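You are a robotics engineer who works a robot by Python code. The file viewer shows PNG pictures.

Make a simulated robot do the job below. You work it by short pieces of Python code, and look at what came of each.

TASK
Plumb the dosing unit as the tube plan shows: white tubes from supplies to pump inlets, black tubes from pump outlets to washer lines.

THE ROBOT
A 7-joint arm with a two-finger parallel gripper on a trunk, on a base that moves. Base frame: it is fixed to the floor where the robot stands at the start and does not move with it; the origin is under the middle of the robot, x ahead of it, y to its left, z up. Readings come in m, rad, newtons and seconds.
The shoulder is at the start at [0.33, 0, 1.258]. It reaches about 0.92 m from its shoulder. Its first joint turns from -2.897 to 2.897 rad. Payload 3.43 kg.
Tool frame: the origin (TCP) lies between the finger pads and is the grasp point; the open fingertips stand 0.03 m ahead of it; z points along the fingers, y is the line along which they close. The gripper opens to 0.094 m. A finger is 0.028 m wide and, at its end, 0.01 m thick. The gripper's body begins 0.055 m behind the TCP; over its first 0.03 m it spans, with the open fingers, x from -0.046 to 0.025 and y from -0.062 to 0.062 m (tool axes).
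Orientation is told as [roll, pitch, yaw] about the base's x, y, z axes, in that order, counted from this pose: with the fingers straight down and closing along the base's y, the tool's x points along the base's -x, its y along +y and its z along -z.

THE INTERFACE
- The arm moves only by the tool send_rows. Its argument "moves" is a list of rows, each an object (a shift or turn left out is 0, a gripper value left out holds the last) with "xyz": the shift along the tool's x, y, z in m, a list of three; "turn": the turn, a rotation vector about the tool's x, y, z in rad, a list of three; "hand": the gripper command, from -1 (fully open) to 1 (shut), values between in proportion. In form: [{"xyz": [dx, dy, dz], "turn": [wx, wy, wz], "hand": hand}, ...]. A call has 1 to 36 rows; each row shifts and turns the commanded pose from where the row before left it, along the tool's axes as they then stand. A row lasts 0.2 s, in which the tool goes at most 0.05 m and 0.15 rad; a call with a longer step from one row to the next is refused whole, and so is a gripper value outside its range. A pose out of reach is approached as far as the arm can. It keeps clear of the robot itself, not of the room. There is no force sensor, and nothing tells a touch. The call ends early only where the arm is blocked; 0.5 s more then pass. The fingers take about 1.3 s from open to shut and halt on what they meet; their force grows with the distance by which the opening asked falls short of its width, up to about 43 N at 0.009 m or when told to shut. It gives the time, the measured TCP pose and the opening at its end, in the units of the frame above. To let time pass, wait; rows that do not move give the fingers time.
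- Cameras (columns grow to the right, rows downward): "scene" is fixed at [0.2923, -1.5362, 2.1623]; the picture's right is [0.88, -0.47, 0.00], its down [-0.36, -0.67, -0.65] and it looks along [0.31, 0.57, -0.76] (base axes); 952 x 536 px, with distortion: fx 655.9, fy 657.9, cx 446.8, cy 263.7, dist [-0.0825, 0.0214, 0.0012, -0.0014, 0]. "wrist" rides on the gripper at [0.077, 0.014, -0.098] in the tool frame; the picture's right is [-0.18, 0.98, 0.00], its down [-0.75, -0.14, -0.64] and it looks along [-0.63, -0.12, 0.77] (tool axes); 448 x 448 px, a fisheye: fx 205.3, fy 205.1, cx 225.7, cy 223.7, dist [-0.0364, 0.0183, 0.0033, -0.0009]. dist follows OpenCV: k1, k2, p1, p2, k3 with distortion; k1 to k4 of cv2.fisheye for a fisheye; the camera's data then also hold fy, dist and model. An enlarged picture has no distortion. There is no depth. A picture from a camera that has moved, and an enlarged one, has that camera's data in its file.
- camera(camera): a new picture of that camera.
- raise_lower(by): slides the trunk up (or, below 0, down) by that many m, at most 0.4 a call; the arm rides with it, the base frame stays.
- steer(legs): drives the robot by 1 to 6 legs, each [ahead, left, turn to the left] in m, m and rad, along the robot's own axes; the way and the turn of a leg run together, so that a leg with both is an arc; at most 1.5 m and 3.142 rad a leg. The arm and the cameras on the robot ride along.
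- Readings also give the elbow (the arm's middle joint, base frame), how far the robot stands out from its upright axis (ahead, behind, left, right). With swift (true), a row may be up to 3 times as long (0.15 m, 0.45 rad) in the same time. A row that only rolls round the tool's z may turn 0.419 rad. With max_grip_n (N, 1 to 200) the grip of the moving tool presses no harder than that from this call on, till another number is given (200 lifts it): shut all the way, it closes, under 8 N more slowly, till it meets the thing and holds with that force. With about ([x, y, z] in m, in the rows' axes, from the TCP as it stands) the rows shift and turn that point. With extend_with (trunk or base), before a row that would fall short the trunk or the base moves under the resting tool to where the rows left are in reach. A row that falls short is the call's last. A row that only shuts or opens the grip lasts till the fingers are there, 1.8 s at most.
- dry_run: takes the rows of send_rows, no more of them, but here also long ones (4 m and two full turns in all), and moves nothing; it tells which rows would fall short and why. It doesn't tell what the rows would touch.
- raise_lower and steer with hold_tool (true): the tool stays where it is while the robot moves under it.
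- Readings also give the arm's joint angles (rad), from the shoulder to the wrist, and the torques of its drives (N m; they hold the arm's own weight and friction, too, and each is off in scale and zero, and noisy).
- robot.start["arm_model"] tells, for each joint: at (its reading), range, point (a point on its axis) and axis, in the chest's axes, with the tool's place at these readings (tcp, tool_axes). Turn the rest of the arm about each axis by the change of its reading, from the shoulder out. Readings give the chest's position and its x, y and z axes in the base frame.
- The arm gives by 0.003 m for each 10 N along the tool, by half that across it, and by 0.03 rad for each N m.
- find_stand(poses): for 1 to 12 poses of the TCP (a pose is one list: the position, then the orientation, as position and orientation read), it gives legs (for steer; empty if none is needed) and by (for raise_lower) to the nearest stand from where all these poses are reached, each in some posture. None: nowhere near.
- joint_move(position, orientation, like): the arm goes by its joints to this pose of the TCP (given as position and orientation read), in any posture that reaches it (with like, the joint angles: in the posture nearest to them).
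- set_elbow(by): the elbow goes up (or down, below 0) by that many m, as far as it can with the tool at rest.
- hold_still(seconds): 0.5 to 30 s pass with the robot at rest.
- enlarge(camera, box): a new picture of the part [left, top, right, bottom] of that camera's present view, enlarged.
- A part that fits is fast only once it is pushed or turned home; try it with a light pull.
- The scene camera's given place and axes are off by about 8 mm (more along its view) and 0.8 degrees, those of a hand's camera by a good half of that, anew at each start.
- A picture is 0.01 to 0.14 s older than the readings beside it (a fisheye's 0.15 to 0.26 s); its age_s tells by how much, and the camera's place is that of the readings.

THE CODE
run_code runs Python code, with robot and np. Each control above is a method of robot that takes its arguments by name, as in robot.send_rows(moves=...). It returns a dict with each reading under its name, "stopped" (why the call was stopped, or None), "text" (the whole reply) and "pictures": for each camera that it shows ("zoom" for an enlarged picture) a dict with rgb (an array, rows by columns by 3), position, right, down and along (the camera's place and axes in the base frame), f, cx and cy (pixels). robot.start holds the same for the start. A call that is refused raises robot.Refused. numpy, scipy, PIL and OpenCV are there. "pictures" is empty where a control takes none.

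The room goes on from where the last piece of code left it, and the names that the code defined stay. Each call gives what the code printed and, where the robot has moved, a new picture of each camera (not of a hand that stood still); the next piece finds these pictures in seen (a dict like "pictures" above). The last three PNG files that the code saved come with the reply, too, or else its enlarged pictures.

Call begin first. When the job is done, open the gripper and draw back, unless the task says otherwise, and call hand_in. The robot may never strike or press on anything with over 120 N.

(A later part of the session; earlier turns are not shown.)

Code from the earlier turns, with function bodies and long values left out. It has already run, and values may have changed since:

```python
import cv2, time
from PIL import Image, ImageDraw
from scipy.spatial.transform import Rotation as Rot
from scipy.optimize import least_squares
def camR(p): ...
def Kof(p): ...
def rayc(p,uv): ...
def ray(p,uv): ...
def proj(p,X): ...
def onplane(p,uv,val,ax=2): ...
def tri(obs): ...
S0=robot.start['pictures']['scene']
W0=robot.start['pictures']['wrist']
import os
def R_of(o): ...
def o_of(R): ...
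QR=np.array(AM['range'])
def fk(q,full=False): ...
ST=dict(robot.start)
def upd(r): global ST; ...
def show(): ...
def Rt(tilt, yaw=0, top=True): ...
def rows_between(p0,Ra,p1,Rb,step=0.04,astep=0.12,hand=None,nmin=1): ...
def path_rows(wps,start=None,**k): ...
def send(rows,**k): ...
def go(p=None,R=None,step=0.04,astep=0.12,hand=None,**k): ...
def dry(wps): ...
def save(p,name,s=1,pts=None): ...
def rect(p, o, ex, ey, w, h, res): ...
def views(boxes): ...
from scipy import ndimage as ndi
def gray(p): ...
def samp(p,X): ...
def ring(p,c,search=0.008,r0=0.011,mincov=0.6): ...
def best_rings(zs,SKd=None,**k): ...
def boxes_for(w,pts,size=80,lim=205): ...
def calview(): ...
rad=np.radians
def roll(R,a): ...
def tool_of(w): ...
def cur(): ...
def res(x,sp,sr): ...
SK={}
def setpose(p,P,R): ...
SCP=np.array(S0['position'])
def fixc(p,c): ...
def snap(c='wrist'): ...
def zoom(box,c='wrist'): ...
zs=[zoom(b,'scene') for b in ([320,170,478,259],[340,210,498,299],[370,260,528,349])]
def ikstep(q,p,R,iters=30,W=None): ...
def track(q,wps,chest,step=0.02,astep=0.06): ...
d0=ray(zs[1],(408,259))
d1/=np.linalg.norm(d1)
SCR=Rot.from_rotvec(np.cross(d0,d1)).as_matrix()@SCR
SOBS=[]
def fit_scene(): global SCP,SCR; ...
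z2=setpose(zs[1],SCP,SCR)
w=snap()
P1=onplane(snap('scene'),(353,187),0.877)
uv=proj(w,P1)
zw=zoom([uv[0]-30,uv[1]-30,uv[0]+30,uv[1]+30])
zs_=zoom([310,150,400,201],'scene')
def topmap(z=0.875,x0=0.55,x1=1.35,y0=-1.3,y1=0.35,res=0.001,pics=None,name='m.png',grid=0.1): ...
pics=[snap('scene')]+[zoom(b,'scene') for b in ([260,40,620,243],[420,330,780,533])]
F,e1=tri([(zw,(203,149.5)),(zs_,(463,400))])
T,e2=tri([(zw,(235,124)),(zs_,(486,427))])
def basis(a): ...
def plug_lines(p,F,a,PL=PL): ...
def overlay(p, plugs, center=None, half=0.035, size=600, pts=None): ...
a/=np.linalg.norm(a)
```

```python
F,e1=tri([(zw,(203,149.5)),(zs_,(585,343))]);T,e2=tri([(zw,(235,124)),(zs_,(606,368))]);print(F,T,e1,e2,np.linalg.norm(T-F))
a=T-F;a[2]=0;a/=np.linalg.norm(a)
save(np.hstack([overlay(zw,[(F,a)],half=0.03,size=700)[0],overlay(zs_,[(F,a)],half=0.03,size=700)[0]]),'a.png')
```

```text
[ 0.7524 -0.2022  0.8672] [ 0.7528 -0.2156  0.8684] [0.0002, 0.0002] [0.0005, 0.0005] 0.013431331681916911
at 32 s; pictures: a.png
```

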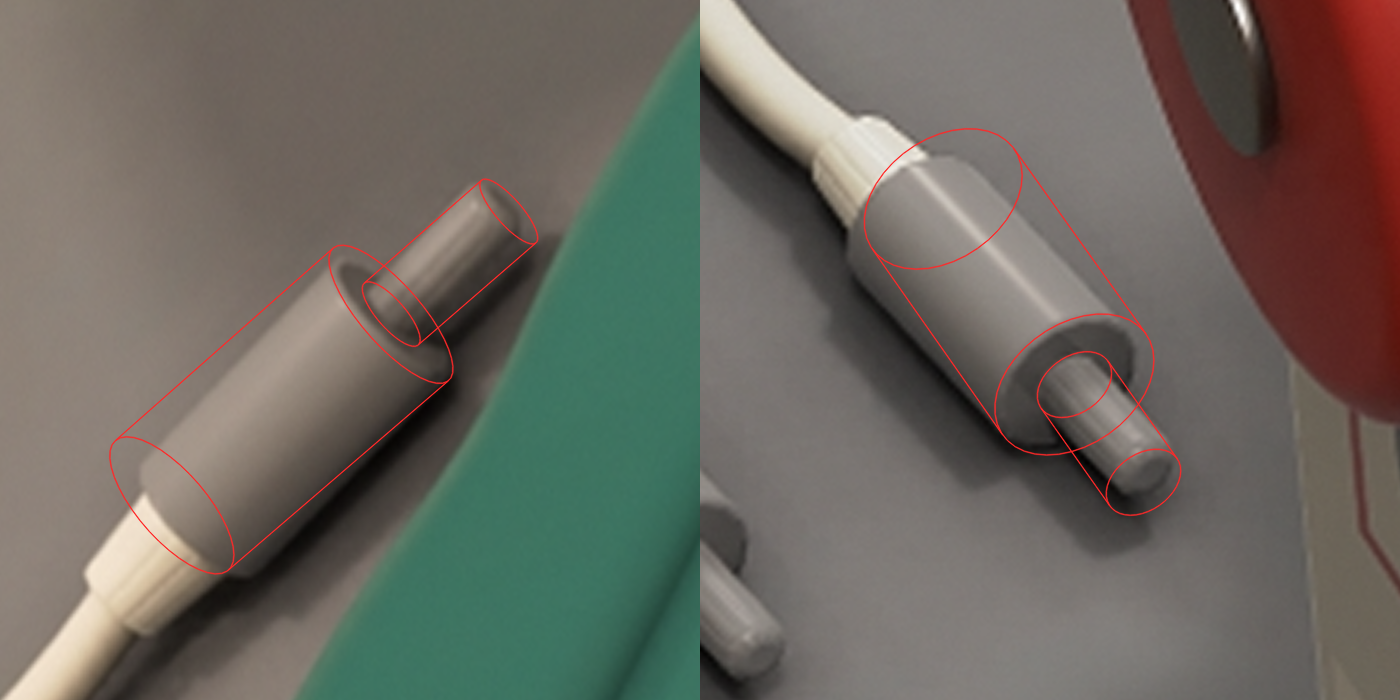

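```python
PL=dict(Ls=0.0135,rs=0.0031,Lb=0.026,rb=0.007)
def plug_pts(P,F,a,PL):
    # edge points, outward directions, weights and part ids of a plug as seen from P
    a,_,_=basis(a);c=P-F;c=c-a*(c@a);dd=np.linalg.norm(c);c/=dd;n=np.cross(a,c);X=[];N=[];I=[]
    for pid,(s0,s1,r,m) in enumerate(((0.001,PL['Ls']-0.0015,PL['rs'],14),(-PL['Lb']+0.001,-0.001,PL['rb'],20))):
        k=r/dd
        for sg in (1,-1):
            o=k*c+sg*np.sqrt(1-k*k)*n;X.append(F+np.linspace(s0,s1,m)[:,None]*a+r*o);N.append(np.tile(o,(m,1)));I+=[pid]*m
    th=np.linspace(-1.1,1.1,16);o=np.cos(th)[:,None]*c+np.sin(th)[:,None]*n
    X.append(F+(PL['rb']-0.0002)*o);N.append(np.tile(a,(16,1)));I+=[2]*16
    X.append(F-a*PL['Lb']+(PL['rb']-0.0002)*o);N.append(np.tile(-a,(16,1)));I+=[3]*16
    T=F+a*PL['Ls'];v=P-T;v/=np.linalg.norm(v);sg=-1 if v@a>0 else 1
    th=np.linspace(-0.9,0.9,8);o=sg*np.cos(th)[:,None]*c+np.sin(th)[:,None]*n;e=a-v*(v@a);e/=np.linalg.norm(e)
    X.append(T-a*0.001+(PL['rs']-0.001)*o+0.001*e);N.append(np.tile(a,(8,1)));I+=[4]*8
    return np.vstack(X),np.vstack(N),np.array(I)
def profiles(p,X,N,rng,ds=0.00005,sig=0.00012):
    v=X-p['position'];v/=np.linalg.norm(v,axis=1)[:,None];Np=N-v*(N*v).sum(1)[:,None];Np/=np.linalg.norm(Np,axis=1)[:,None]
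    t=np.arange(-rng,rng+ds/2,ds);Q=X[:,None]+Np[:,None]*t[None,:,None];uv=proj(p,Q.reshape(-1,3)).reshape(len(X),len(t),2).astype(np.float32)
    if '_f' not in p: p['_f']=cv2.GaussianBlur(p['rgb'].astype(np.float32),(0,0),0.6)
    C=cv2.remap(p['_f'],uv[...,0],uv[...,1],cv2.INTER_CUBIC,borderMode=cv2.BORDER_REPLICATE)
    green=(C[...,1]>C[...,0]*1.25+2)
    G=np.linalg.norm(ndi.gaussian_filter1d(np.sqrt(np.maximum(C,0)+8),sig/ds,axis=1,order=1),axis=2)/ds*1e-3
    G=G/(G+2.5)
    k=int(0.0006/ds);inside=np.roll(green,k,axis=1);G[inside]=0.15
    return t,G,Np
def fitplug(pics,F,a,rng=0.003,arng=0.12,dims=False,zfix=None,B=None,seed=0,it=3,wts=(1,1,1,0.7,1),prior=None):
    global PLfit
    rs=np.random.RandomState(seed);F=np.array(F,float);a=basis(a)[0];P_=dict(PL);keys=list(PL)
    for k in range(it):
        a,u,v=basis(a)
        def app(x):
            Pn=dict(P_)
            if dims:
                for i,kk in enumerate(keys): Pn[kk]=P_[kk]+x[5+i]
            return F+x[0]*a+x[1]*u+x[2]*v,basis(a+x[3]*u+x[4]*v)[0],Pn
        n=9 if dims else 5;sc=np.r_[[rng]*3,[arng]*2,[0.001,0.0004,0.001,0.0006]][:n]*0.4**k
        Js=[];Gs=[];Ws=[]
        for p in pics:
            X,N,I=plug_pts(p['position'],F,a,P_);t,G,Np=profiles(p,X,N,max(rng*2.5,0.002),sig=max(0.0001,rng*0.08*0.4**k))
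            J=np.stack([((plug_pts(p['position'],*app(np.eye(n)[i]*1e-5))[0]-X)*Np).sum(1)/1e-5 for i in range(n)],1)
            Js.append(J);Gs.append(G);Ws.append(np.array(wts)[I]*p.get('w',1))
        J=np.vstack(Js);G=np.vstack(Gs);Wt=np.concatenate(Ws);ar=np.arange(len(G))
        def fix(x):
            if zfix is not None: x[:,2]=(zfix-F[2]-x[:,0]*a[2]-x[:,1]*u[2])/v[2]
            return x
        def score(x):
            d=np.clip((x@J.T-t[0])/(t[1]-t[0]),0,len(t)-1.001);i=d.astype(int);f=d-i
            s=(G[ar,i]*(1-f)+G[ar,i+1]*f)@Wt/Wt.sum()
            if prior is not None: s=s-prior(F+x[:,:1]*a+x[:,1:2]*u+x[:,2:3]*v,a+x[:,3:4]*u+x[:,4:5]*v)
            return s
        x=fix(rs.uniform(-1,1,(6000,n))*sc);s=score(x);o=np.argsort(-s)[:60];x=x[o];s=s[o]
        for g in range(60):
            y=fix(np.repeat(x,8,0)+rs.randn(480,n)*sc*0.2*0.94**g*(rs.rand(480,n)<0.6));sy=score(y).reshape(60,8);b=sy.argmax(1);m=sy.max(1)>s
            x[m]=y.reshape(60,8,n)[np.arange(60),b][m];s[m]=sy.max(1)[m]
        F,a,P_=app(x[s.argmax()])
    PLfit=P_
    return F,a,float(s.max())
t0=time.time();F1,a1,s=fitplug([zw,zs_],F,a,rng=0.002,arng=0.2,dims=True);print(F1,a1,s,PLfit,time.time()-t0)
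PL.update(PLfit)
save(np.hstack([overlay(zw,[(F1,a1)],half=0.03,size=700)[0],overlay(zs_,[(F1,a1)],half=0.03,size=700)[0]]),'a.png')
```

```text
[ 0.7517 -0.2028  0.8677] [ 0.1409 -0.99    0.007 ] 0.6065967990314697 {'Ls': np.float64(0.012602166172562438), 'rs': np.float64(0.0029789690160673867), 'Lb': np.float64(0.0257500360957487), 'rb': np.float64(0.006970912418860586)} 0.8089148998260498
at 32 s; pictures: a.png
```

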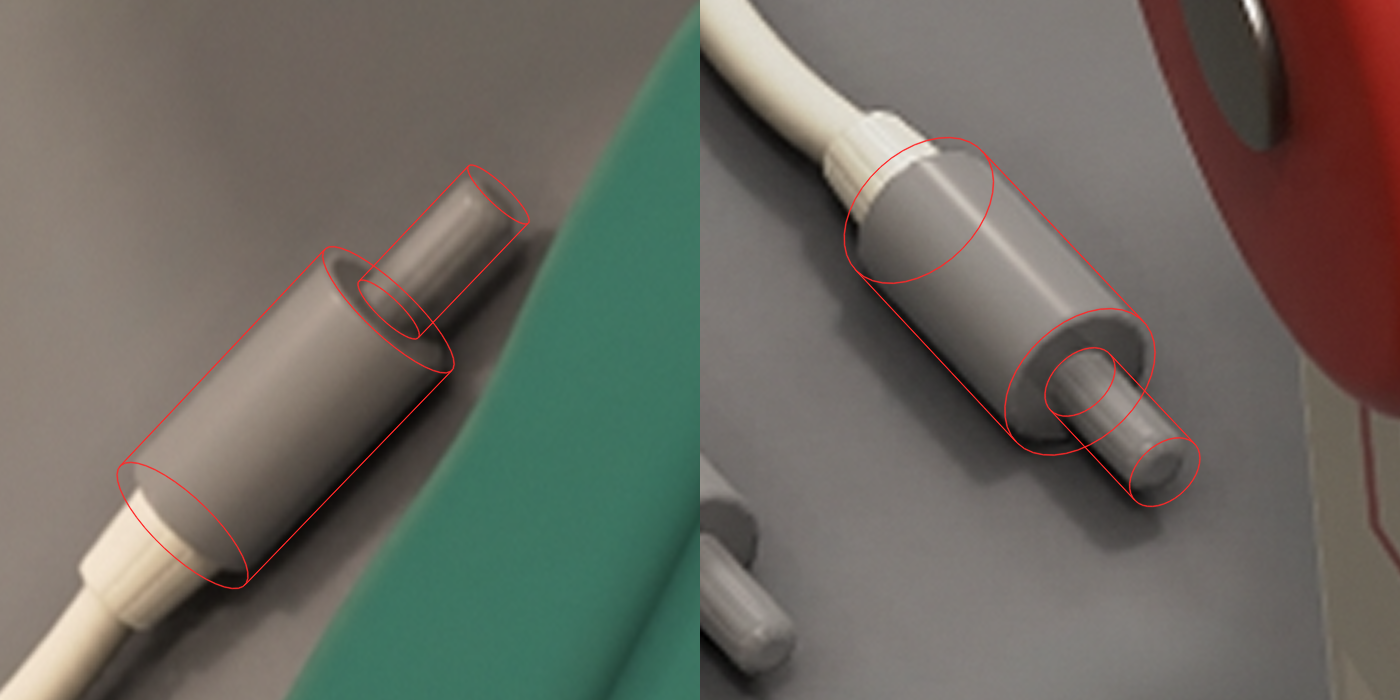

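```python
PL.update(Ls=0.013,rs=0.003,Lb=0.026,rb=0.007);CT=np.array([0.0768,0.0143,-0.0975]);ZT=0.8605;ZP=ZT+0.007
S=snap('scene')
print('unit',onplane(S,[(465,287),(369,141),(467,353)],0.726,0),onplane(S,(521,331),ZT))
print('table',onplane(S,[(273,107),(523,535),(452,55),(769,389)],ZT))
print('sign base',onplane(S,[(527,299),(645,429),(702,386)],ZT))
print('sign top',tri([(S,(587,203))]+[(dict(position=onplane(S,(527,299),ZT),right=[1,0,0],down=[0,1,0],along=[0,0,1],f=1,cx=0,cy=0),(0.5,0))]))
pc=onplane(zs_,(627,236),-0.3846,1);print('pump centre',pc)
BOX={'table':([0.62,-1.26,0.0],[1.30,0.28,ZT]),'unit':([0.726,-0.842,ZT],[0.878,-0.324,1.105]),'pumps':([0.699,-0.815,1.02],[0.726,-0.35,1.09]),
     'sign':([0.93,-1.21,ZT],[1.17,-0.76,1.12])}
def boxd(P,b):
    lo,hi=np.array(b[0]),np.array(b[1]);d=np.maximum(lo-P,P-hi);return np.linalg.norm(np.maximum(d,0),axis=-1)+np.minimum(d.max(-1),0)
def chest(): 
    return np.array(ST['chest position']),np.array(ST['chest axes']).T
HB=np.array([[x,y,z] for x in (-0.025,0.025) for y in (-0.062,0,0.062) for z in (-0.055,-0.085,-0.11)]+[[-0.047,y,z] for y in (-0.025,0.025) for z in (-0.055,-0.095)])
def hand_spheres(p,R):
    c=CT+np.array([0.63,0.118,-0.767])*0.016
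    L=np.vstack([HB,[c],[[0,0,-0.13]]]);return p+L@R.T,np.r_[np.zeros(len(HB)),0.024,0.04]
def spheres(q,C,CRt=np.eye(3)):
    p,R,pts,axs=fk(q,True);seg=lambda a,b,n:np.linspace(a,b,n)
    w=pts[5]-axs[5]*0.0646
    P=np.vstack([seg(pts[1],pts[3],8),seg(pts[3],w,8),seg(pts[5],p-R[:,2]*0.17,3)]);r=np.r_[[0.062]*8,[0.062,0.06,0.058,0.055,0.05,0.05,0.05,0.05],[0.058,0.055,0.05]]
    hp,hr=hand_spheres(p,R)
    return np.vstack([P,hp])@CRt.T+C,np.r_[r,hr],len(P)
def clear(q,C,CRt=np.eye(3)):
    P,r,n=spheres(q,C,CRt);D=np.array([boxd(P,b)-r for b in BOX.values()])
    return D[:,:n].min(),D[:,n:].min()
def margin(q): return np.minimum(q-QR[:,0],QR[:,1]-q).min(-1)
TILT=rad(55);AT=np.array([np.cos(TILT),0,np.sin(TILT)]);UT=np.array([np.sin(TILT),0,-np.cos(TILT)])
FT=np.array([-0.014,0,0.03])+0.0185*AT+0.006*UT;print(FT)
def pose_for(F,head,FT=FT):
    R=Rt(TILT,head,True);return np.array(F)-R@FT,R
def iks(p,R,C,n=60,seed=0):
    rs=np.random.RandomState(seed);out=[]
    for i in range(n):
        q,e=ikstep(rs.uniform(QR[:,0]*0.8,QR[:,1]*0.8),p-C,R,60)
        if e<1e-4: out.append(q)
    return out
C=np.array([0.25,-0.25,1.30])
sols=iks(*pose_for(SK['STAIN'],0),C,150)
out=[]
for q in sols:
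    wps=[pose_for(SK[n],0) for n in ('SOAP','red_in','purple_out','BOOST','STAIN')]
    qs,e=track(q,wps,C,0.05);cl=np.min([clear(a,C) for a in qs],0)
    out.append((margin(qs).min(),e,cl,q))
for m,e,cl,q in sorted(out,key=lambda o:-o[0])[:14]: print(round(m,2),round(e,4),cl,q,fk(q,True)[2][3]+C)
```

```text
unit [[ 0.726  -0.8218  1.0998]
 [ 0.726  -0.3417  1.1315]
 [ 0.726  -0.8448  0.8804]] [ 0.877  -0.8413  0.8605]
table [[ 0.6325  0.2765  0.8605]
 [ 0.6257 -1.2482  0.8605]
 [ 1.2941  0.2706  0.8605]
 [ 1.2959 -1.2469  0.8605]]
sign base [[ 0.9413 -0.7676  0.8605]
 [ 0.979  -1.1851  0.8605]
 [ 1.1626 -1.165   0.8605]]
sign top (array([ 1.0738, -0.765 ,  1.1292]), [0.003, 0.003])
pump centre [ 0.7027 -0.3846  1.0737]
[0.0015 0.     0.0417]
0.26 0.0 [0.0815 0.0241] [-0.3089  1.414   2.0421  2.0538 -0.2872 -1.5952  1.1444] [ 0.6066 -0.1712  1.2254]
0.26 0.0 [0.0808 0.0241] [-0.3156  1.4056  2.0355  2.055  -0.2811 -1.5977  1.1559] [ 0.6055 -0.1691  1.2225]
0.23 0.0 [0.0916 0.0241] [-0.1259  1.611   2.2264  2.0249 -0.4315 -1.5118  0.8637] [ 0.6222 -0.2328  1.2922]
0.2 0.0 [0.0973 0.0241] [ 0.6506 -0.0164  0.1301  1.9835 -2.4868  1.2496 -0.7528] [ 0.2717 -0.2727  0.9287]
0.2 0.0 [0.0973 0.0241] [ 0.6905 -0.0164  0.0907  1.9835 -2.487   1.25   -0.7534] [ 0.2718 -0.2725  0.9287]
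0.2 0.0 [0.0973 0.0241] [ 0.702  -0.0165  0.0794  1.9835 -2.4871  1.2501 -0.7536] [ 0.2719 -0.2725  0.9287]
0.2 0.0 [0.0973 0.0241] [ 0.7554 -0.0165  0.0266  1.9836 -2.4874  1.2506 -0.7545] [ 0.272  -0.2722  0.9287]
0.2 0.0 [0.0973 0.0241] [ 0.8136 -0.0167 -0.0309  1.9836 -2.4877  1.2512 -0.7554] [ 0.2722 -0.2719  0.9287]
0.2 0.0 [0.0973 0.0241] [ 1.0259 -0.0178 -0.2404  1.9838 -2.4888  1.2533 -0.7591] [ 0.273  -0.2709  0.9287]
0.2 0.0 [0.0973 0.0241] [ 1.0296 -0.0178 -0.244   1.9838 -2.4889  1.2534 -0.7591] [ 0.273  -0.2709  0.9287]
0.2 0.0 [0.0973 0.0241] [ 1.04   -0.0179 -0.2543  1.9838 -2.4889  1.2535 -0.7593] [ 0.2731 -0.2708  0.9287]
0.2 0.0 [0.0973 0.0241] [ 1.2476 -0.0202 -0.4585  1.9841 -2.4904  1.2561 -0.7636] [ 0.274  -0.2695  0.9287]
0.2 0.0 [0.0699 0.0241] [-0.4892  1.1496  1.8703  2.0916 -0.1045 -1.6387  1.4862] [ 0.5616 -0.1247  1.1384]
0.2 0.0 [0.0973 0.0241] [ 1.3152 -0.0212 -0.5248  1.9842 -2.4909  1.2571 -0.7653] [ 0.2743 -0.269   0.9287]
at 32 s; pictures: none, as the robot has not moved
```

```python
BOX.update(table=([0.622,-1.25,0.0],[1.30,0.28,ZT]),unit=([0.726,-0.845,ZT],[0.878,-0.322,1.128]),pumps=([0.699,-0.815,1.035],[0.726,-0.35,1.108]),sign=([0.935,-1.2,ZT],[1.17,-0.76,1.135]))
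print(onplane(S0,[(236,375),(232,345),(222,312),(222,425),(240,410)],0.15))
print(ST['stands out'],ST['chest position'],ST['trunk travel left (down, up)'])
upd(robot.raise_lower(by=0.14));show()
C,CRt=chest();print(cur()[0])
Rv=Rt(rad(35),rad(-70),True);pv=np.array([0.85,-0.12,1.2])
for q in sorted(iks(pv,Rv,C,60),key=lambda q:-margin(q))[:8]: print(q,round(margin(q),2),np.round(clear(q,C),3),fk(q,True)[2][3]+C)
```

```text
[[ 0.2006 -0.1217  0.15  ]
 [ 0.2243  0.0094  0.15  ]
 [ 0.233   0.1749  0.15  ]
 [ 0.1012 -0.289   0.15  ]
 [ 0.1724 -0.2628  0.15  ]]
[0.622, 0.45, 0.322, 0.428] [0.3301, 0.001, 1.2569] [-0.453, 0.157]
t 34.5 p [0.5507, -0.3617, 1.1897] o [0.005, 1.046, 2.621] open 0.0936 
 q [0.014, 0.59, 1.335, 2.56, 0.269, -2.011, 2.349] elbow [0.5429, -0.0386, 1.096] base [-0.0007, -0.0024, -0.004] chest [0.3307, 0.0005, 1.3971]
[ 0.5496 -0.3614  1.1895]
[-0.8347  1.5662  1.6944  1.6672 -1.8363 -0.8929 -2.6389] 0.36 [0.312 0.232] [0.6073 0.2504 1.3909]
[-0.8365  1.5353  1.6617  1.6654 -1.8021 -0.9274 -2.6496] 0.35 [0.312 0.232] [0.6067 0.2506 1.3806]
[-0.6893  0.8905  1.0522  2.0644  1.9488  1.6615  0.1681] 0.35 [0.258 0.232] [0.5829 0.1662 1.1784]
[-0.6769  0.8764  1.0323  2.0637  1.9587  1.679   0.1747] 0.33 [0.255 0.232] [0.5826 0.1616 1.1747]
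[ 2.4762 -0.8638 -2.1276  2.0632  1.9677  1.6948  0.1808] 0.29 [0.251 0.232] [0.5823 0.1575 1.1714]
[ 2.4961 -0.8439 -2.1584  2.0621  1.9827  1.7202  0.191 ] 0.29 [0.246 0.232] [0.5819 0.1506 1.1663]
[ 2.5181 -0.8803 -2.2967  1.6774 -1.1651 -1.6855 -2.5823] 0.27 [0.259 0.232] [0.5921 0.1539 1.1802]
[ 2.4533 -0.8891 -2.0911  2.0645  1.9497  1.6632  0.1687] 0.26 [0.258 0.232] [0.5829 0.1658 1.178 ]
at 35 s; pictures: scene, wrist
```

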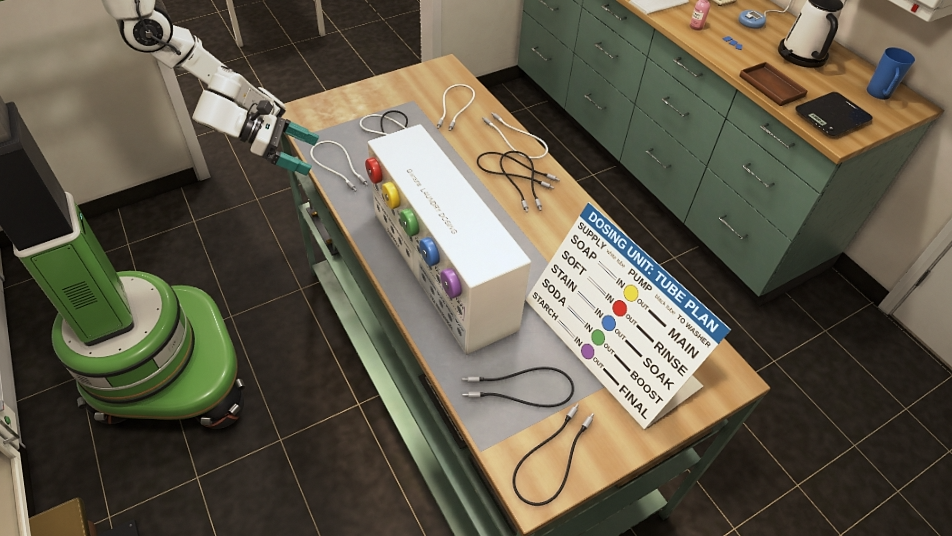

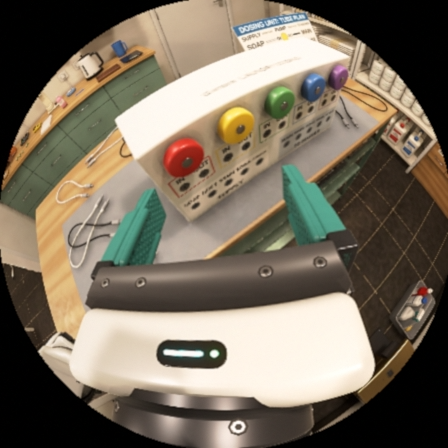

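```python
def Q(): return np.array(ST['joint angles'])
def tolocal(wps,C,CRt): return [(CRt.T@(np.array(p)-C),CRt.T@R) for p,R in wps]
def sim(wps,q=None,C=None,CRt=None,step=0.03):
    if C is None: C,CRt=chest()
    if CRt is None: CRt=np.eye(3)
    qs,e=track(Q() if q is None else q,tolocal(wps,C,CRt),np.zeros(3),step,0.08)
    cl=np.min([clear(a,C,CRt) for a in qs],0);jump=np.abs(np.diff(qs,axis=0)).max()
    return dict(ok=e<1e-3,margin=round(float(margin(qs).min()),3),arm=round(float(cl[0]),3),hand=round(float(cl[1]),3),jump=round(float(jump),2),q=qs[-1]),qs
CMD=None
def resync():
    global CMD;CMD=cur()
def mv(*wps,step=0.04,astep=0.12,hand=None,force=False,quiet=True,**k):
    global CMD
    p,R=CMD;W=[]
    for p1,R1 in wps:
        p=p if p1 is None else np.array(p1,float);R=R if R1 is None else R1;W.append((p,R))
    s,_=sim(W)
    if not quiet: print(s)
    if not force and (not s['ok'] or s['margin']<0.03 or s['arm']<0.015 or s['hand']<0.004 or s['jump']>0.6): raise RuntimeError('unsafe path %s'%s)
    rows=path_rows(W,start=CMD,step=step,astep=astep,hand=hand)
    try: r=send(rows,**k)
    except RuntimeError: resync();raise
    CMD=W[-1]
    if np.linalg.norm(np.array(r['position'])-CMD[0])>0.012: print('FAR OFF',np.array(r['position'])-CMD[0],r['text'])
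    return r
def err():
    p,R=cur();return p-CMD[0],Rot.from_matrix(R@CMD[1].T).as_rotvec()
resync()
print(sim([(pv,Rv)])[0])
print(sim([([0.75,-0.40,1.25],Rt(rad(45),rad(-30))),(pv,Rv)])[0])
print(sim([([0.75,-0.40,1.25],Rt(rad(45),rad(-30))),([0.95,-0.2,1.25],Rt(rad(50),rad(-50)))])[0])
```

```text
{'ok': np.False_, 'margin': -0.004, 'arm': 0.184, 'hand': 0.16, 'jump': 0.48, 'q': array([-1.4113,  1.7857,  1.5279,  1.8896, -1.4414, -0.7211,  2.9774])}
{'ok': np.False_, 'margin': -0.004, 'arm': 0.18, 'hand': 0.122, 'jump': 0.58, 'q': array([-1.3943,  1.7662,  1.5289,  1.8749, -1.4477, -0.7399,  2.9986])}
{'ok': np.False_, 'margin': -0.004, 'arm': 0.18, 'hand': 0.126, 'jump': 0.34, 'q': array([-0.7303,  1.4438,  1.4348,  1.4913, -1.3273, -0.823 ,  2.9994])}
at 35 s; pictures: none, as the robot has not moved
```

```python
def search(wps,Cs,n=25,top=6,heads=(0,),seed=0,pr=True):
    out=[]
    for C in Cs:
      for h in heads:
        CRt=Rot.from_euler('z',h).as_matrix();C=np.array(C,float);L=tolocal(wps,C,CRt)
        if max(np.linalg.norm(p-R[:,2]*0.205) for p,R in L)>0.70: continue
        seen_=[]
        for q in iks(*L[0],np.zeros(3),n,seed):
            if margin(q)<0.12 or any(np.abs(q-a).max()<0.2 for a in seen_): continue
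            seen_.append(q)
            if clear(q,C,CRt)[0]<0.02: continue
            s,qs=sim(wps,q,C,CRt,0.05)
            if s['ok']: out.append((min(s['margin'],0.4)+min(s['arm'],0.08)*3-max(0,s['jump']-0.2),C,h,q,s))
    out.sort(key=lambda o:-o[0])
    if pr:
        for o in out[:top]: print(round(o[0],2),o[1],round(o[2],2),np.round(o[3],2),{k:v for k,v in o[4].items() if k!='ok'})
    return out
up=lambda pr,h:(pr[0]+np.array([0,0,h]),pr[1])
back=lambda pr,d:(pr[0]-np.array([d,0,0]),pr[1])
g=pose_for([0.712,-0.21,ZP],rad(-85))
wps=[(pv,Rv),up(g,0.12),g,up(g,0.12),up(back(pose_for(SK['SOAP'],0),0.08),0.05),pose_for(SK['SOAP'],0),pose_for(SK['STARCH'],0)]
t0=time.time();o=search(wps,[(x,y,z) for x in (0.25,0.4) for y in (-0.05,-0.2,-0.35) for z in (1.3,1.4)],top=14);print(time.time()-t0)
```

```text
0.32 [ 0.25 -0.05  1.4 ] 0 [-0.66  1.97  2.04  1.67  0.74  0.57  0.71] {'margin': 0.116, 'arm': 0.077, 'hand': 0.023, 'jump': 0.23, 'q': array([ 0.5536,  1.1395,  1.733 ,  0.9065, -0.3096, -1.3362,  1.2649])}
0.29 [ 0.25 -0.2   1.3 ] 0 [-0.96  1.94  1.74  1.51  0.73  1.01  0.89] {'margin': 0.082, 'arm': 0.074, 'hand': 0.023, 'jump': 0.21, 'q': array([ 0.0735,  1.3995,  1.947 ,  1.714 , -0.4318, -1.6002,  1.1279])}
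0.28 [ 0.25 -0.2   1.4 ] 0 [-0.94  1.8   1.85  1.54  0.83  0.87  0.92] {'margin': 0.074, 'arm': 0.077, 'hand': 0.023, 'jump': 0.23, 'q': array([ 0.008 ,  1.0433,  1.8339,  1.5469, -0.0823, -1.5318,  1.3058])}
0.27 [ 0.25 -0.35  1.4 ] 0 [-0.83  1.17  0.62  0.77 -1.21 -1.8  -1.67] {'margin': 0.122, 'arm': 0.055, 'hand': 0.023, 'jump': 0.22, 'q': array([-1.3725, -0.948 ,  0.8165,  1.8213, -0.3133, -0.4776, -1.8819])}
0.26 [ 0.25 -0.2   1.4 ] 0 [-0.61  0.94  0.4   1.19 -1.   -1.89 -1.98] {'margin': 0.12, 'arm': 0.048, 'hand': 0.023, 'jump': 0.15, 'q': array([-1.3336, -1.0009,  1.0065,  1.6342,  0.3226, -0.2228, -2.4927])}
0.23 [ 0.25 -0.05  1.3 ] 0 [ 0.62  2.01 -1.92  1.73  1.49 -1.57 -0.87] {'margin': 0.011, 'arm': 0.077, 'hand': 0.023, 'jump': 0.21, 'q': array([ 1.7075,  1.1611, -1.8279,  1.1117, -0.8573,  0.4747, -1.2315])}
0.21 [ 0.25 -0.05  1.4 ] 0 [ 0.59  1.87 -2.04  1.74  1.35 -1.49 -0.76] {'margin': 0.007, 'arm': 0.077, 'hand': 0.023, 'jump': 0.23, 'q': array([ 1.5927,  0.9063, -1.6171,  0.7988, -0.892 ,  0.5766, -1.5155])}
0.18 [ 0.25 -0.35  1.4 ] 0 [-0.76  1.12  0.39  0.79 -1.   -1.88 -1.64] {'margin': 0.032, 'arm': 0.056, 'hand': 0.023, 'jump': 0.22, 'q': array([-1.2525, -0.8058,  0.8738,  1.8673, -0.0936, -0.5124, -2.273 ])}
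0.11 [ 0.4 -0.2  1.4] 0 [ 1.95 -0.93 -2.1   1.77 -1.45 -1.73 -2.31] {'margin': 0.032, 'arm': 0.047, 'hand': 0.023, 'jump': 0.26, 'q': array([-0.933 , -1.1202,  0.7679,  1.8693,  0.2969, -0.1128, -2.6025])}
0.06 [ 0.25 -0.05  1.3 ] 0 [-0.78  1.94  1.71  1.69  0.94  0.85  0.5 ] {'margin': 0.047, 'arm': 0.077, 'hand': 0.023, 'jump': 0.42, 'q': array([ 0.5759,  1.5228,  2.1353,  1.1207, -0.7956, -1.3375,  1.0888])}
0.06 [ 0.25 -0.35  1.3 ] 0 [-0.99  1.73  1.86  0.82 -2.5  -1.42 -1.63] {'margin': 0.005, 'arm': 0.05, 'hand': 0.023, 'jump': 0.3, 'q': array([-0.7394,  0.737 ,  2.0731,  2.0634, -2.8151,  1.5646, -1.4868])}
0.02 [ 0.4  -0.35  1.4 ] 0 [ 1.84 -1.01 -2.17  1.44 -1.5  -1.82 -1.94] {'margin': 0.005, 'arm': 0.051, 'hand': 0.023, 'jump': 0.34, 'q': array([-0.7702, -0.9722,  0.5222,  2.079 , -0.269 , -0.356 , -2.2817])}
-0.06 [ 0.25 -0.05  1.4 ] 0 [-0.76  1.8   1.84  1.72  1.1   0.71  0.48] {'margin': 0.012, 'arm': 0.077, 'hand': 0.023, 'jump': 0.5, 'q': array([ 0.5856,  1.1963,  1.8581,  0.8805, -0.4287, -1.3023,  1.2028])}
13.623291015625
at 35 s; pictures: none, as the robot has not moved
```

```python
def selfmotion(q,p,R,step=0.08,n=60):
    out={0:np.array(q)}
    for sg in (1,-1):
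        a=np.array(q);prev=None
        for i in range(1,n):
            pf,Rf,pts,axs=fk(a,True);J=np.r_[np.cross(axs,pf-pts).T,axs.T];nv=np.linalg.svd(J)[2][-1]
            nv=nv*(sg*np.sign(nv[np.argmax(abs(nv))]) if prev is None else np.sign(nv@prev));prev=nv
            b=a+nv*step
            if margin(b)<0.02: break
            a,e=ikstep(b,p,R)
            if e>1e-4: break
            out[sg*i]=a
    return np.array([out[k] for k in sorted(out)])
R=Rt(TILT,0)
fam={'highL':[-0.3089,1.414,2.0421,2.0538,-0.2872,-1.5952,1.1444],'low':[0.65,-0.0164,0.13,1.9835,-2.4868,1.2496,-0.7528],'sideR':[2.197,0.764,-1.047,2.035,-1.73,1.42,-0.49],'sideL':[-1.3,0.8,1.05,2.03,1.73,1.42,0.49]}
dz=-0.33
for name,q0 in fam.items():
    print(name);q0=np.array(q0);w0=fk(q0,True)[2][5];q0,e=ikstep(q0,w0+R[:,2]*0.205,R,100);a0=np.arctan2(w0[1],w0[0]);print(q0,e,w0)
    for r_ in (0.3,0.42,0.52):
        line={}
        for sg in (1,-1):
            q=q0.copy();a1=round(a0/rad(15))
            for k in range(0,13):
                an=(a1+sg*k)*rad(15);p=np.array([r_*np.cos(an),r_*np.sin(an),dz])+R[:,2]*0.205
                qs,e=track(q,[(p,R)],np.zeros(3))
                if e>1e-3: break
                sm=selfmotion(qs[-1],p,R,0.1,12);mm=np.minimum(sm-QR[:,0],QR[:,1]-sm)[:,1:].min(1);q=sm[mm.argmax()]
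                line[(a1+sg*k)*15]=(mm.max(),fk(q,True)[2][3][2])
        print(r_,' '.join('%d:%.2f(%.2f)'%(k,*line[k]) for k in sorted(line)))
```

```text
highL
[-0.3091  1.4142  2.0421  2.0539 -0.2873 -1.5951  1.1445] 2.0290495671494174e-08 [ 0.2731 -0.1991 -0.2426]
0.3 -90:0.13(-0.37) -75:0.28(-0.36) -60:0.42(-0.35) -45:0.48(-0.32) -30:0.53(-0.23) -15:0.53(-0.24) 0:0.56(-0.31) 15:0.58(-0.27) 30:0.53(-0.23) 45:0.46(-0.19) 60:0.36(-0.15) 75:0.26(-0.10) 90:0.19(-0.07) 105:0.14(-0.07) 120:0.13(-0.07) 135:0.01(-0.03)
0.42 -105:0.26(-0.36) -90:0.45(-0.36) -75:0.55(-0.36) -60:0.68(-0.36) -45:0.75(-0.35) -30:0.75(-0.27) -15:0.90(-0.26) 0:0.85(-0.25) 15:0.77(-0.21) 30:0.65(-0.17) 45:0.51(-0.13) 60:0.37(-0.09) 75:0.34(-0.08) 90:0.44(-0.14) 105:0.62(-0.21) 120:0.41(-0.11) 135:0.14(-0.04)
0.52 -135:0.18(-0.08) -120:0.80(-0.19) -105:0.91(-0.22) -90:1.00(-0.24) -75:0.85(-0.31) -60:0.81(-0.33) -45:0.84(-0.31) -30:0.93(-0.25) -15:1.03(-0.21) 0:0.93(-0.19) 15:0.77(-0.17) 30:0.55(-0.13) 45:0.41(-0.09) 60:0.45(-0.10) 75:0.85(-0.21) 90:1.03(-0.24) 105:0.91(-0.22) 120:0.80(-0.19) 135:0.35(-0.08)
low
[ 0.65   -0.0165  0.13    1.9836 -2.4873  1.2493 -0.7522] 1.6975281928739222e-07 [ 0.2732 -0.199  -0.2426]
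0.3 -210:0.05(-0.19) -195:0.10(-0.20) -180:0.18(-0.23) -165:0.27(-0.25) -150:0.35(-0.27) -135:0.43(-0.29) -120:0.53(-0.32) -105:0.64(-0.33) -90:0.71(-0.34) -75:0.76(-0.35) -60:0.75(-0.35) -45:0.65(-0.34) -30:0.41(-0.37) -15:0.21(-0.37) 0:0.12(-0.31) 15:0.16(-0.23) 30:0.13(-0.22) 45:0.10(-0.21) 60:0.05(-0.19)
0.42 -120:0.17(-0.13) -105:0.66(-0.25) -90:0.92(-0.30) -75:1.02(-0.32) -60:1.02(-0.31) -45:0.81(-0.32) -30:0.43(-0.36) -15:0.18(-0.35)
0.52 -135:0.03(-0.10) -120:0.72(-0.21) -105:0.85(-0.24) -90:0.99(-0.25) -75:1.00(-0.25) -60:1.00(-0.30) -45:1.00(-0.29) -30:0.65(-0.30) -15:0.32(-0.26)
sideR
[ 2.199   0.7666 -1.0493  2.0352 -1.7352  1.4238 -0.4881] 6.756372128435828e-10 [ 0.0834 -0.3659 -0.0397]
0.3 -105:0.13(-0.17) -90:0.36(-0.25) -75:0.48(-0.31) -60:0.51(-0.32) -45:0.55(-0.31) -30:0.40(-0.36) -15:0.17(-0.37)
0.42 -120:0.17(-0.13) -105:0.66(-0.25) -90:0.92(-0.30) -75:1.03(-0.32) -60:1.01(-0.31) -45:0.89(-0.28) -30:0.50(-0.32) -15:0.18(-0.36)
0.52 -135:0.04(-0.10) -120:0.72(-0.22) -105:0.86(-0.23) -90:1.00(-0.25) -75:1.00(-0.25) -60:1.00(-0.25) -45:1.00(-0.29) -30:0.95(-0.23) -15:0.32(-0.26)
sideL
[-1.2258  0.7413  1.0457  1.9472  2.5315  1.2548 -0.193 ] 1.1468254346169715e-08 [ 0.4077  0.2642 -0.0789]
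0.3 30:0.06(-0.36) 45:0.27(-0.37) 60:0.43(-0.37) 75:0.42(-0.37) 90:0.39(-0.37) 105:0.38(-0.36) 120:0.37(-0.33) 135:0.36(-0.30) 150:0.32(-0.26) 165:0.24(-0.24) 180:0.16(-0.22) 195:0.08(-0.20) 210:0.02(-0.18)
0.42 30:0.11(-0.36) 45:0.38(-0.34) 60:0.66(-0.30) 75:0.73(-0.35) 90:0.71(-0.33) 105:0.66(-0.23) 120:0.39(-0.10) 135:0.13(-0.04)
0.52 30:0.24(-0.31) 45:0.60(-0.27) 60:0.97(-0.26) 75:1.09(-0.27) 90:1.03(-0.24) 105:0.91(-0.22) 120:0.80(-0.19) 135:0.35(-0.08)
at 35 s; pictures: none, as the robot has not moved
```

```python
S=snap('scene')
print('floor',onplane(S,[(80,208),(212,180),(240,48),(322,36),(420,70),(520,78),(20,450),(22,500),(85,535),(760,295)],0.0))
def qcost(q,C,CRt):
    m=np.minimum(q-QR[:,0],QR[:,1]-q);c=(1/(np.minimum(m,1.0)+0.05)**2).sum()*0.1
    ca,_=clear(q,C,CRt);c+=(max(0,0.09-ca)/0.04)**2
    c+=0.3/(abs(q[1])+0.2)**2*0.3
    return c
def plan(wps,q=None,C=None,CRt=None,step=0.05,astep=0.15):
    if C is None: C,CRt=chest()
    if CRt is None: CRt=np.eye(3)
    q=Q() if q is None else np.array(q);p,R=fk(q);out=[q]
    for p1,R1 in tolocal(wps,C,CRt):
        w=Rot.from_matrix(R.T@R1).as_rotvec();n=int(max(1,np.ceil(np.linalg.norm(p1-p)/step),np.ceil(np.linalg.norm(w)/astep)))
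        for i in range(1,n+1):
            pi,Ri=p+(p1-p)*i/n,R@Rot.from_rotvec(w*i/n).as_matrix()
            q,e=ikstep(q,pi,Ri)
            if e>1e-3: return None
            sm=selfmotion(q,pi,Ri,0.08,5 if i<n else 12);q=sm[np.argmin([qcost(a,C,CRt) for a in sm])];out.append(q)
        p,R=p1,R1
    return np.array(out)
def jcheck(q0,q1,C,CRt):
    qs=np.linspace(q0,q1,int(np.abs(q1-q0).max()/0.05)+2);cl=np.min([clear(a,C,CRt) for a in qs],0)
    P=np.array([fk(a)[0] for a in qs]);dev=np.linalg.norm(P-np.linspace(P[0],P[-1],len(P)),axis=1).max()
    return cl,dev
def jmove(q,p=None,R=None):
    global CMD
    C,CRt=chest()
    if p is None: p,R=fk(q);p=CRt@p+C;R=CRt@R
    r=upd(robot.joint_move(position=[float(a) for a in p],orientation=[float(a) for a in o_of(R)],like=[float(a) for a in q]))
    if r.get('stopped'): resync();raise RuntimeError(r['text'])
    CMD=(np.array(p),R)
    if np.abs(Q()-q).max()>0.1: print('posture differs',Q(),q)
def travel(*wps,maxdev=0.03,dryrun=False,minhand=0.015):
    C,CRt=chest();qs=plan(wps)
    if qs is None: raise RuntimeError('no plan')
    keys=[0]
    while keys[-1]<len(qs)-1:
        i=keys[-1];best=None
        for j in range(i+1,len(qs)):
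            cl,dev=jcheck(qs[i],qs[j],C,CRt)
            Pj=np.array([fk(a)[0] for a in np.linspace(qs[i],qs[j],30)]);d2=max(np.linalg.norm(Pj-fk(a)[0],axis=1).min() for a in qs[i:j+1])
            if cl[0]>0.02 and cl[1]>minhand and ((dev<0.1 and d2<maxdev) or j==i+1): best=j
            elif best is not None: break
        if best is None: raise RuntimeError('blocked at %d %s'%(i,cl))
        keys.append(best)
    if dryrun: print(keys,np.round(qs[keys],2),margin(qs[keys]));return qs
    for k in keys[1:-1]: jmove(qs[k])
    jmove(qs[-1],np.array(wps[-1][0],float),wps[-1][1]);return qs
def drive(x,y,h=0,**k):
    bx,by,bh=ST['robot x, y, heading'];d=Rot.from_euler('z',-bh).apply([x-bx,y-by,0])
    r=upd(robot.steer(legs=[[float(d[0]),float(d[1]),float(h-bh)]],**k));resync();print('base',ST['robot x, y, heading'],ST['chest position'])
    if r.get('stopped'): raise RuntimeError(r['text'])
for Cx in ([0.45,0.2,1.397],[0.4,0.3,1.397],[0.33,0.0,1.397]):
    qs=plan([(np.array([0.65,-0.36,1.2])+Cx-chest()[0],Rt(TILT,rad(-45))),(pv,Rv),up(g,0.12),g],C=np.array(Cx))
    print(Cx,None if qs is None else (qs[-1],margin(qs[3:]).min(),clear(qs[-1],np.array(Cx))))
```

```text
floor [[-0.2007  1.1667  0.    ]
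 [ 0.4096  1.054   0.    ]
 [ 0.8649  2.1314  0.    ]
 [ 1.3501  2.019   0.    ]
 [ 1.717   1.4077  0.    ]
 [ 2.1877  1.0753  0.    ]
 [-0.5826  0.0075  0.    ]
 [-0.597  -0.1872  0.    ]
 [-0.4209 -0.4053  0.    ]
 [ 2.2601 -0.7143  0.    ]]
[0.45, 0.2, 1.397] (array([-0.2905,  1.0673,  2.1593,  1.7508, -0.1259, -0.3149,  2.2203]), np.float64(0.2123580692512168), (np.float64(0.07718346461766105), np.float64(0.022721969829917255)))
[0.4, 0.3, 1.397] (array([ 0.0674,  1.1422,  2.0562,  1.4132, -0.1832, -0.2071,  2.0459]), np.float64(0.06342583004736602), (np.float64(0.07718347695705345), np.float64(0.022721979904282597)))
[0.33, 0.0, 1.397] None
at 35 s; pictures: none, as the robot has not moved
```

```python
ims=[]
for p in (fixc(W0,'wrist'),S,snap()):
    ims.append(np.array(topmap(z=0.0,x0=-1.2,x1=1.0,y0=-2.2,y1=0.8,res=0.005,pics=[p],grid=0.5,name='t.png')))
save(np.hstack(ims),'m.png');os.remove('t.png')
```

```text
at 35 s; pictures: m.png
```

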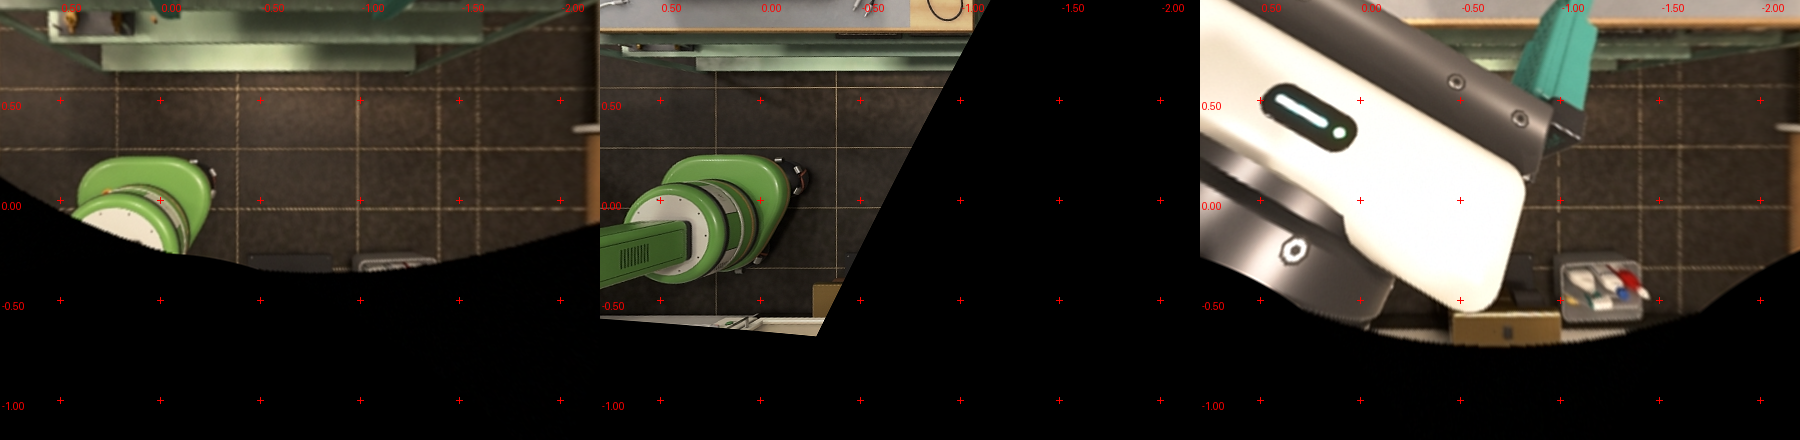

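View /workdir/runs/start0/m.png

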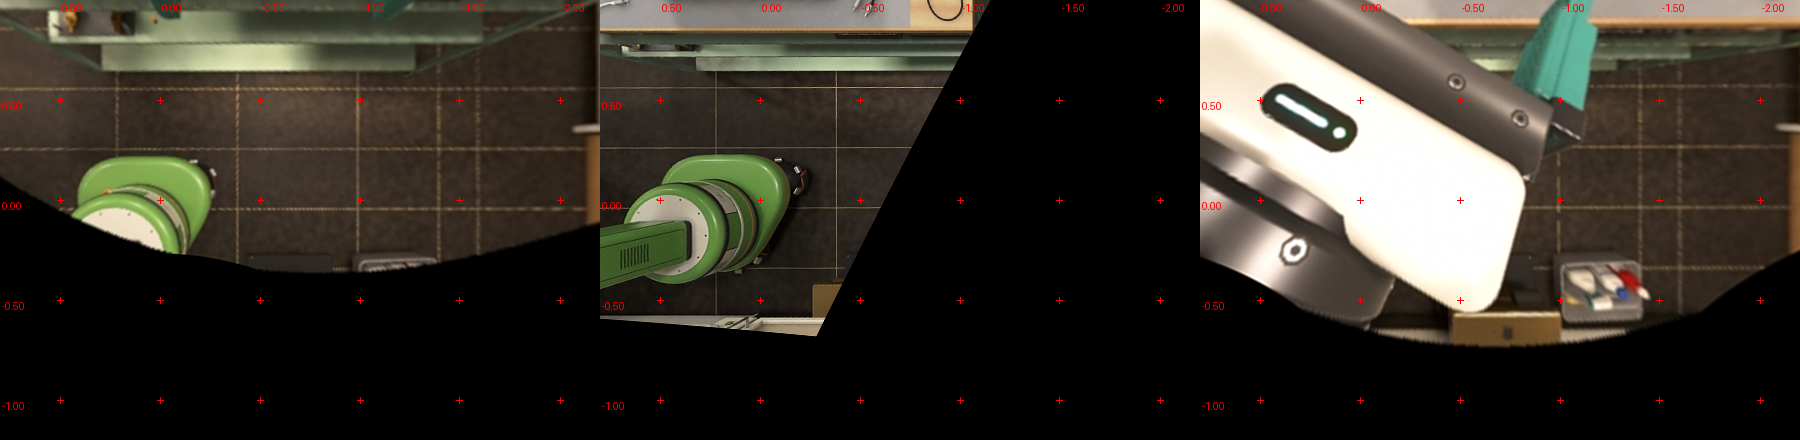

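```python
drive(0.18,0.2,0)
pv=np.array([0.98,-0.22,1.17]);Rv=Rt(rad(45),rad(-65),True)
travel((pv,Rv),dryrun=True)
```

```text
base [0.172, 0.2014, 0.007] [0.5029, 0.2053, 1.3974]
[0, 3, 5, 6] [[ 0.02  0.59  1.34  2.56  0.27 -2.01  2.35]
 [-0.2   1.29  1.52  2.15 -0.54 -1.33  2.05]
 [-0.21  1.48  1.63  1.76 -0.95 -0.84  2.41]
 [-0.12  1.71  1.92  1.52 -1.42 -0.48  2.71]] [-0.0039  0.4177  0.5903  0.2959]
at 37 s; pictures: scene, wrist
```

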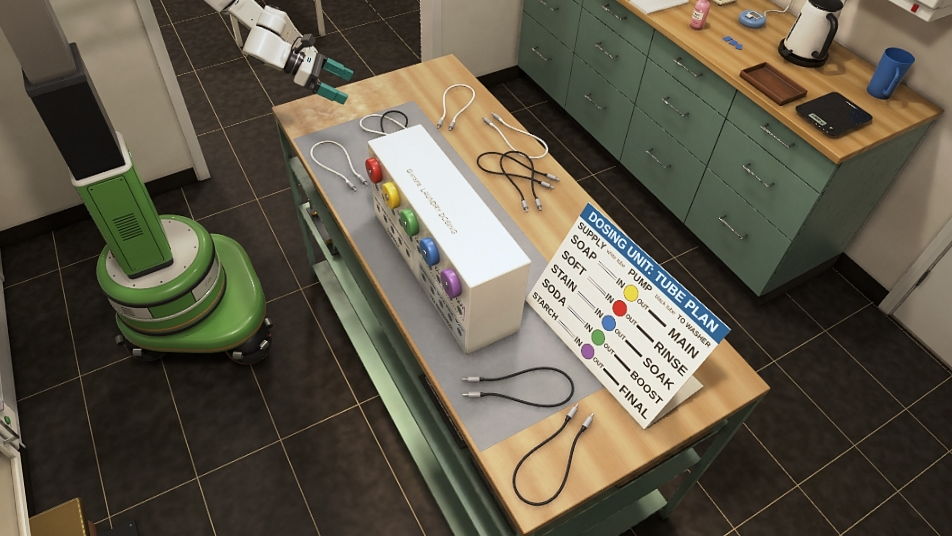

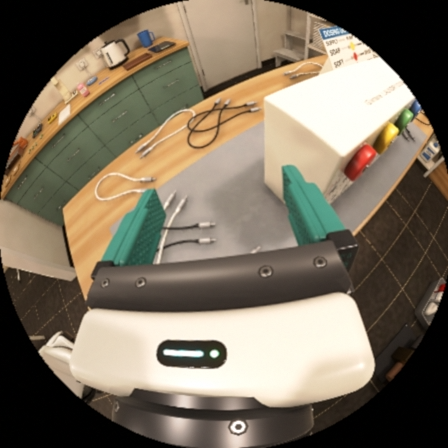

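```python
travel((pv,Rv));show();print(err())
w=snap();V1=w
uv=proj(w,[1.2,-0.8,ZT]);print(uv)
V1z=zoom([uv[0]-35,uv[1]-35,uv[0]+35,uv[1]+35]);save(V1z,'a.png',2)
topmap(z=ZP,x0=0.6,x1=1.35,y0=-1.1,y1=0.3,pics=[w,V1z],res=0.0012)
```

```text
t 41.7 p [0.9785, -0.22, 1.1696] o [-0.004, 0.782, 2.001] open 0.0936 
 q [-0.138, 1.639, 1.848, 1.517, -1.356, -0.546, 2.73] elbow [0.8759, 0.2199, 1.4198] base [0.1717, 0.2011, 0.007] chest [0.5028, 0.2039, 1.4033]
(array([ 0.0005, -0.0007, -0.0002]), array([ 0.004 , -0.0029, -0.0013]))
[225.5543  45.7504]
at 42 s; pictures: scene, wrist, a.png, m.png
```

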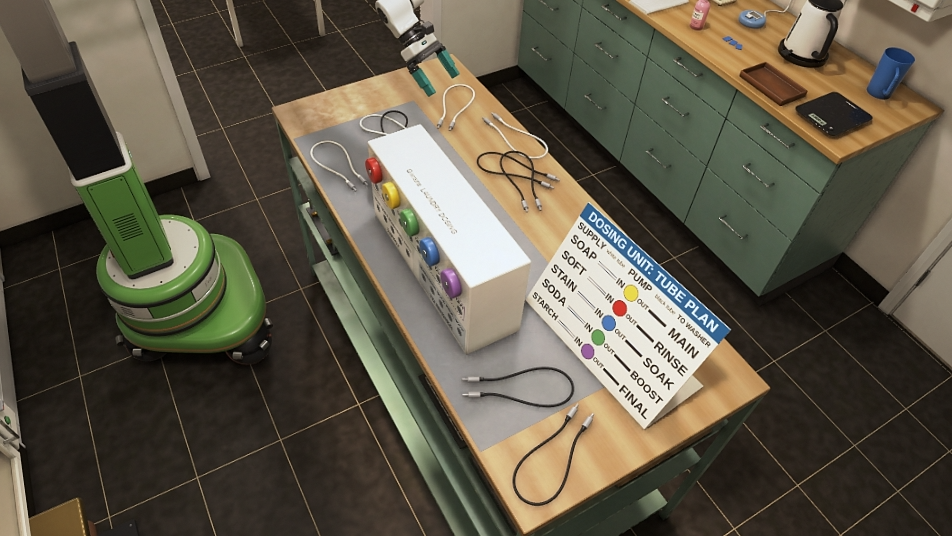

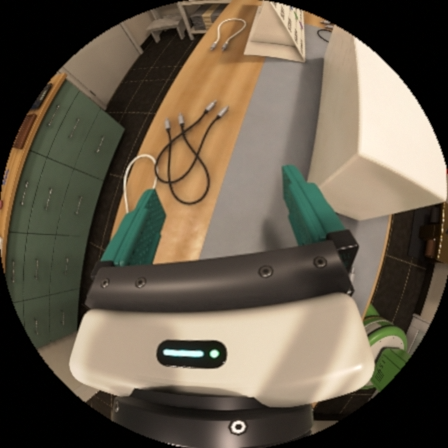

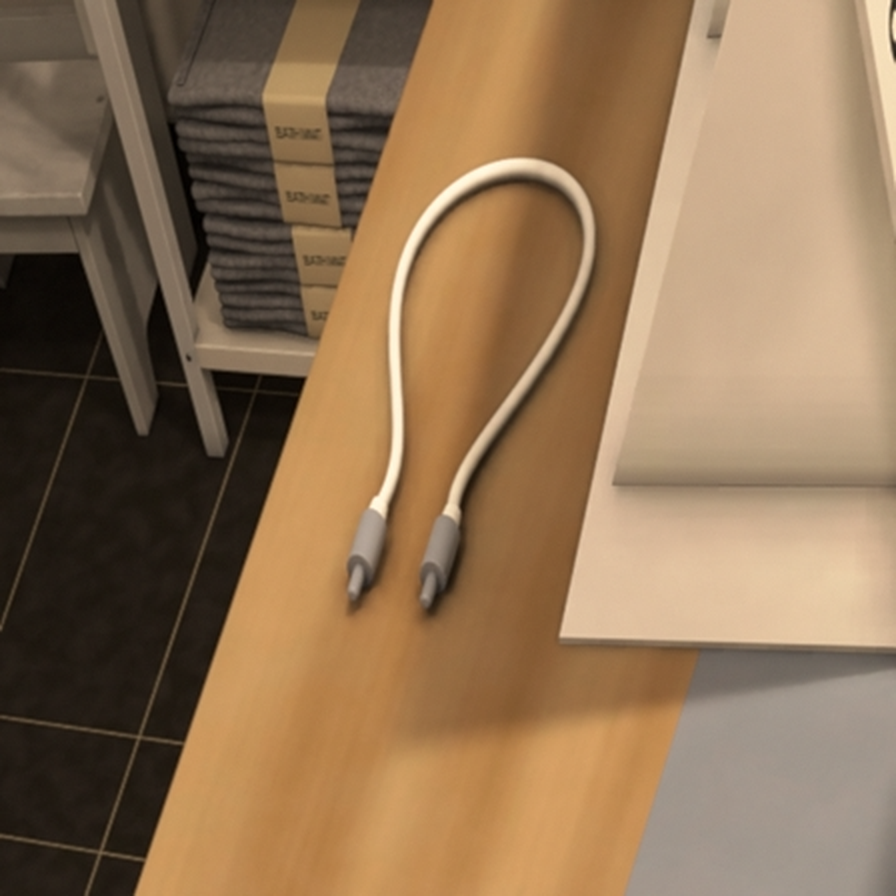

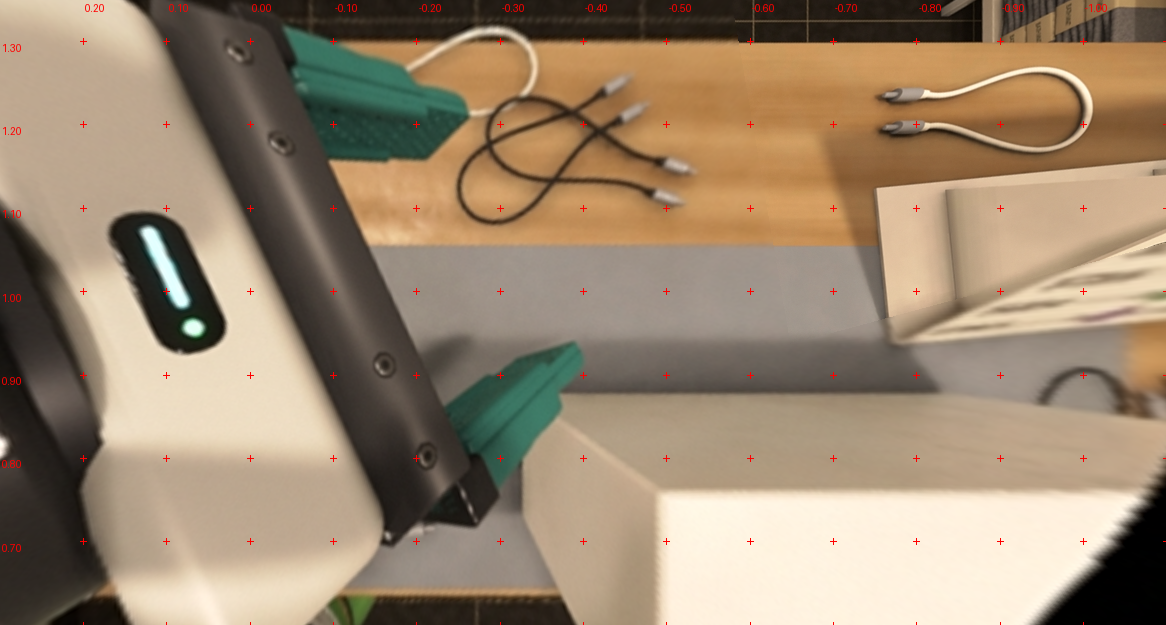

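```python
def zoom_at(X,c='wrist',px=None,w=None):
    if c=='wrist':
        w=w or snap();uv=proj(w,np.array(X,float));h=(px or 80)/2;uv=np.clip(uv,h,448-h)
        return zoom([uv[0]-h,uv[1]-h,uv[0]+h,uv[1]+h])
    uv=proj(setpose(S0,SCP,SCR),np.array(X,float));h=(px or 150)/2;k=536/952
    uv=np.clip(uv,[h,h*k],[952-h,536-h*k])
    return zoom([uv[0]-h,uv[1]-h*k,uv[0]+h,uv[1]+h*k],'scene')
hv=lambda h:np.array([np.cos(h),np.sin(h),0])
def hand_for(op): return float(np.clip(1-2*(op-0.0005)/0.0936,-1,1))
def grip(op=None,**k):
    r=upd(robot.send_rows(moves=[{'hand':1.0 if op is None else hand_for(op)}],**k));return r['opening']
def showfit(pics,F,a,name='a.png',half=0.028,size=560,pts=None,center=None):
    save(np.hstack([overlay(p,[(F,a)],half=half,size=size,pts=pts,center=center)[0] for p in pics]),name)
S=snap('scene');F=onplane(zs_,(463,400),ZP);zsn=zoom_at(F,'scene')
F,a,s=fitplug([zsn],F,hv(rad(-85)),0.003,0.2,zfix=ZP);h=np.arctan2(a[1],a[0]);print(F,a,s,np.degrees(h))
g=pose_for(F,h)
qs=travel((np.array([0.75,-0.15,1.12]),Rt(TILT,h)),up(g,0.06),dryrun=True)
```

```text
[ 0.7135 -0.2081  0.8675] [ 0.1454 -0.9893  0.0122] 0.6090226540495555 -81.63944044688904
[0, 4, 6, 9] [[-0.14  1.64  1.85  1.52 -1.36 -0.55  2.73]
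 [-0.36  1.46  1.84  2.15 -0.7  -0.64  2.32]
 [-0.4   1.27  1.94  2.23 -0.46 -0.68  2.32]
 [-0.34  1.04  2.13  2.02 -0.11 -0.6   2.22]] [0.272  0.4131 0.3353 0.4351]
at 42 s; pictures: 203_zoom.png
```

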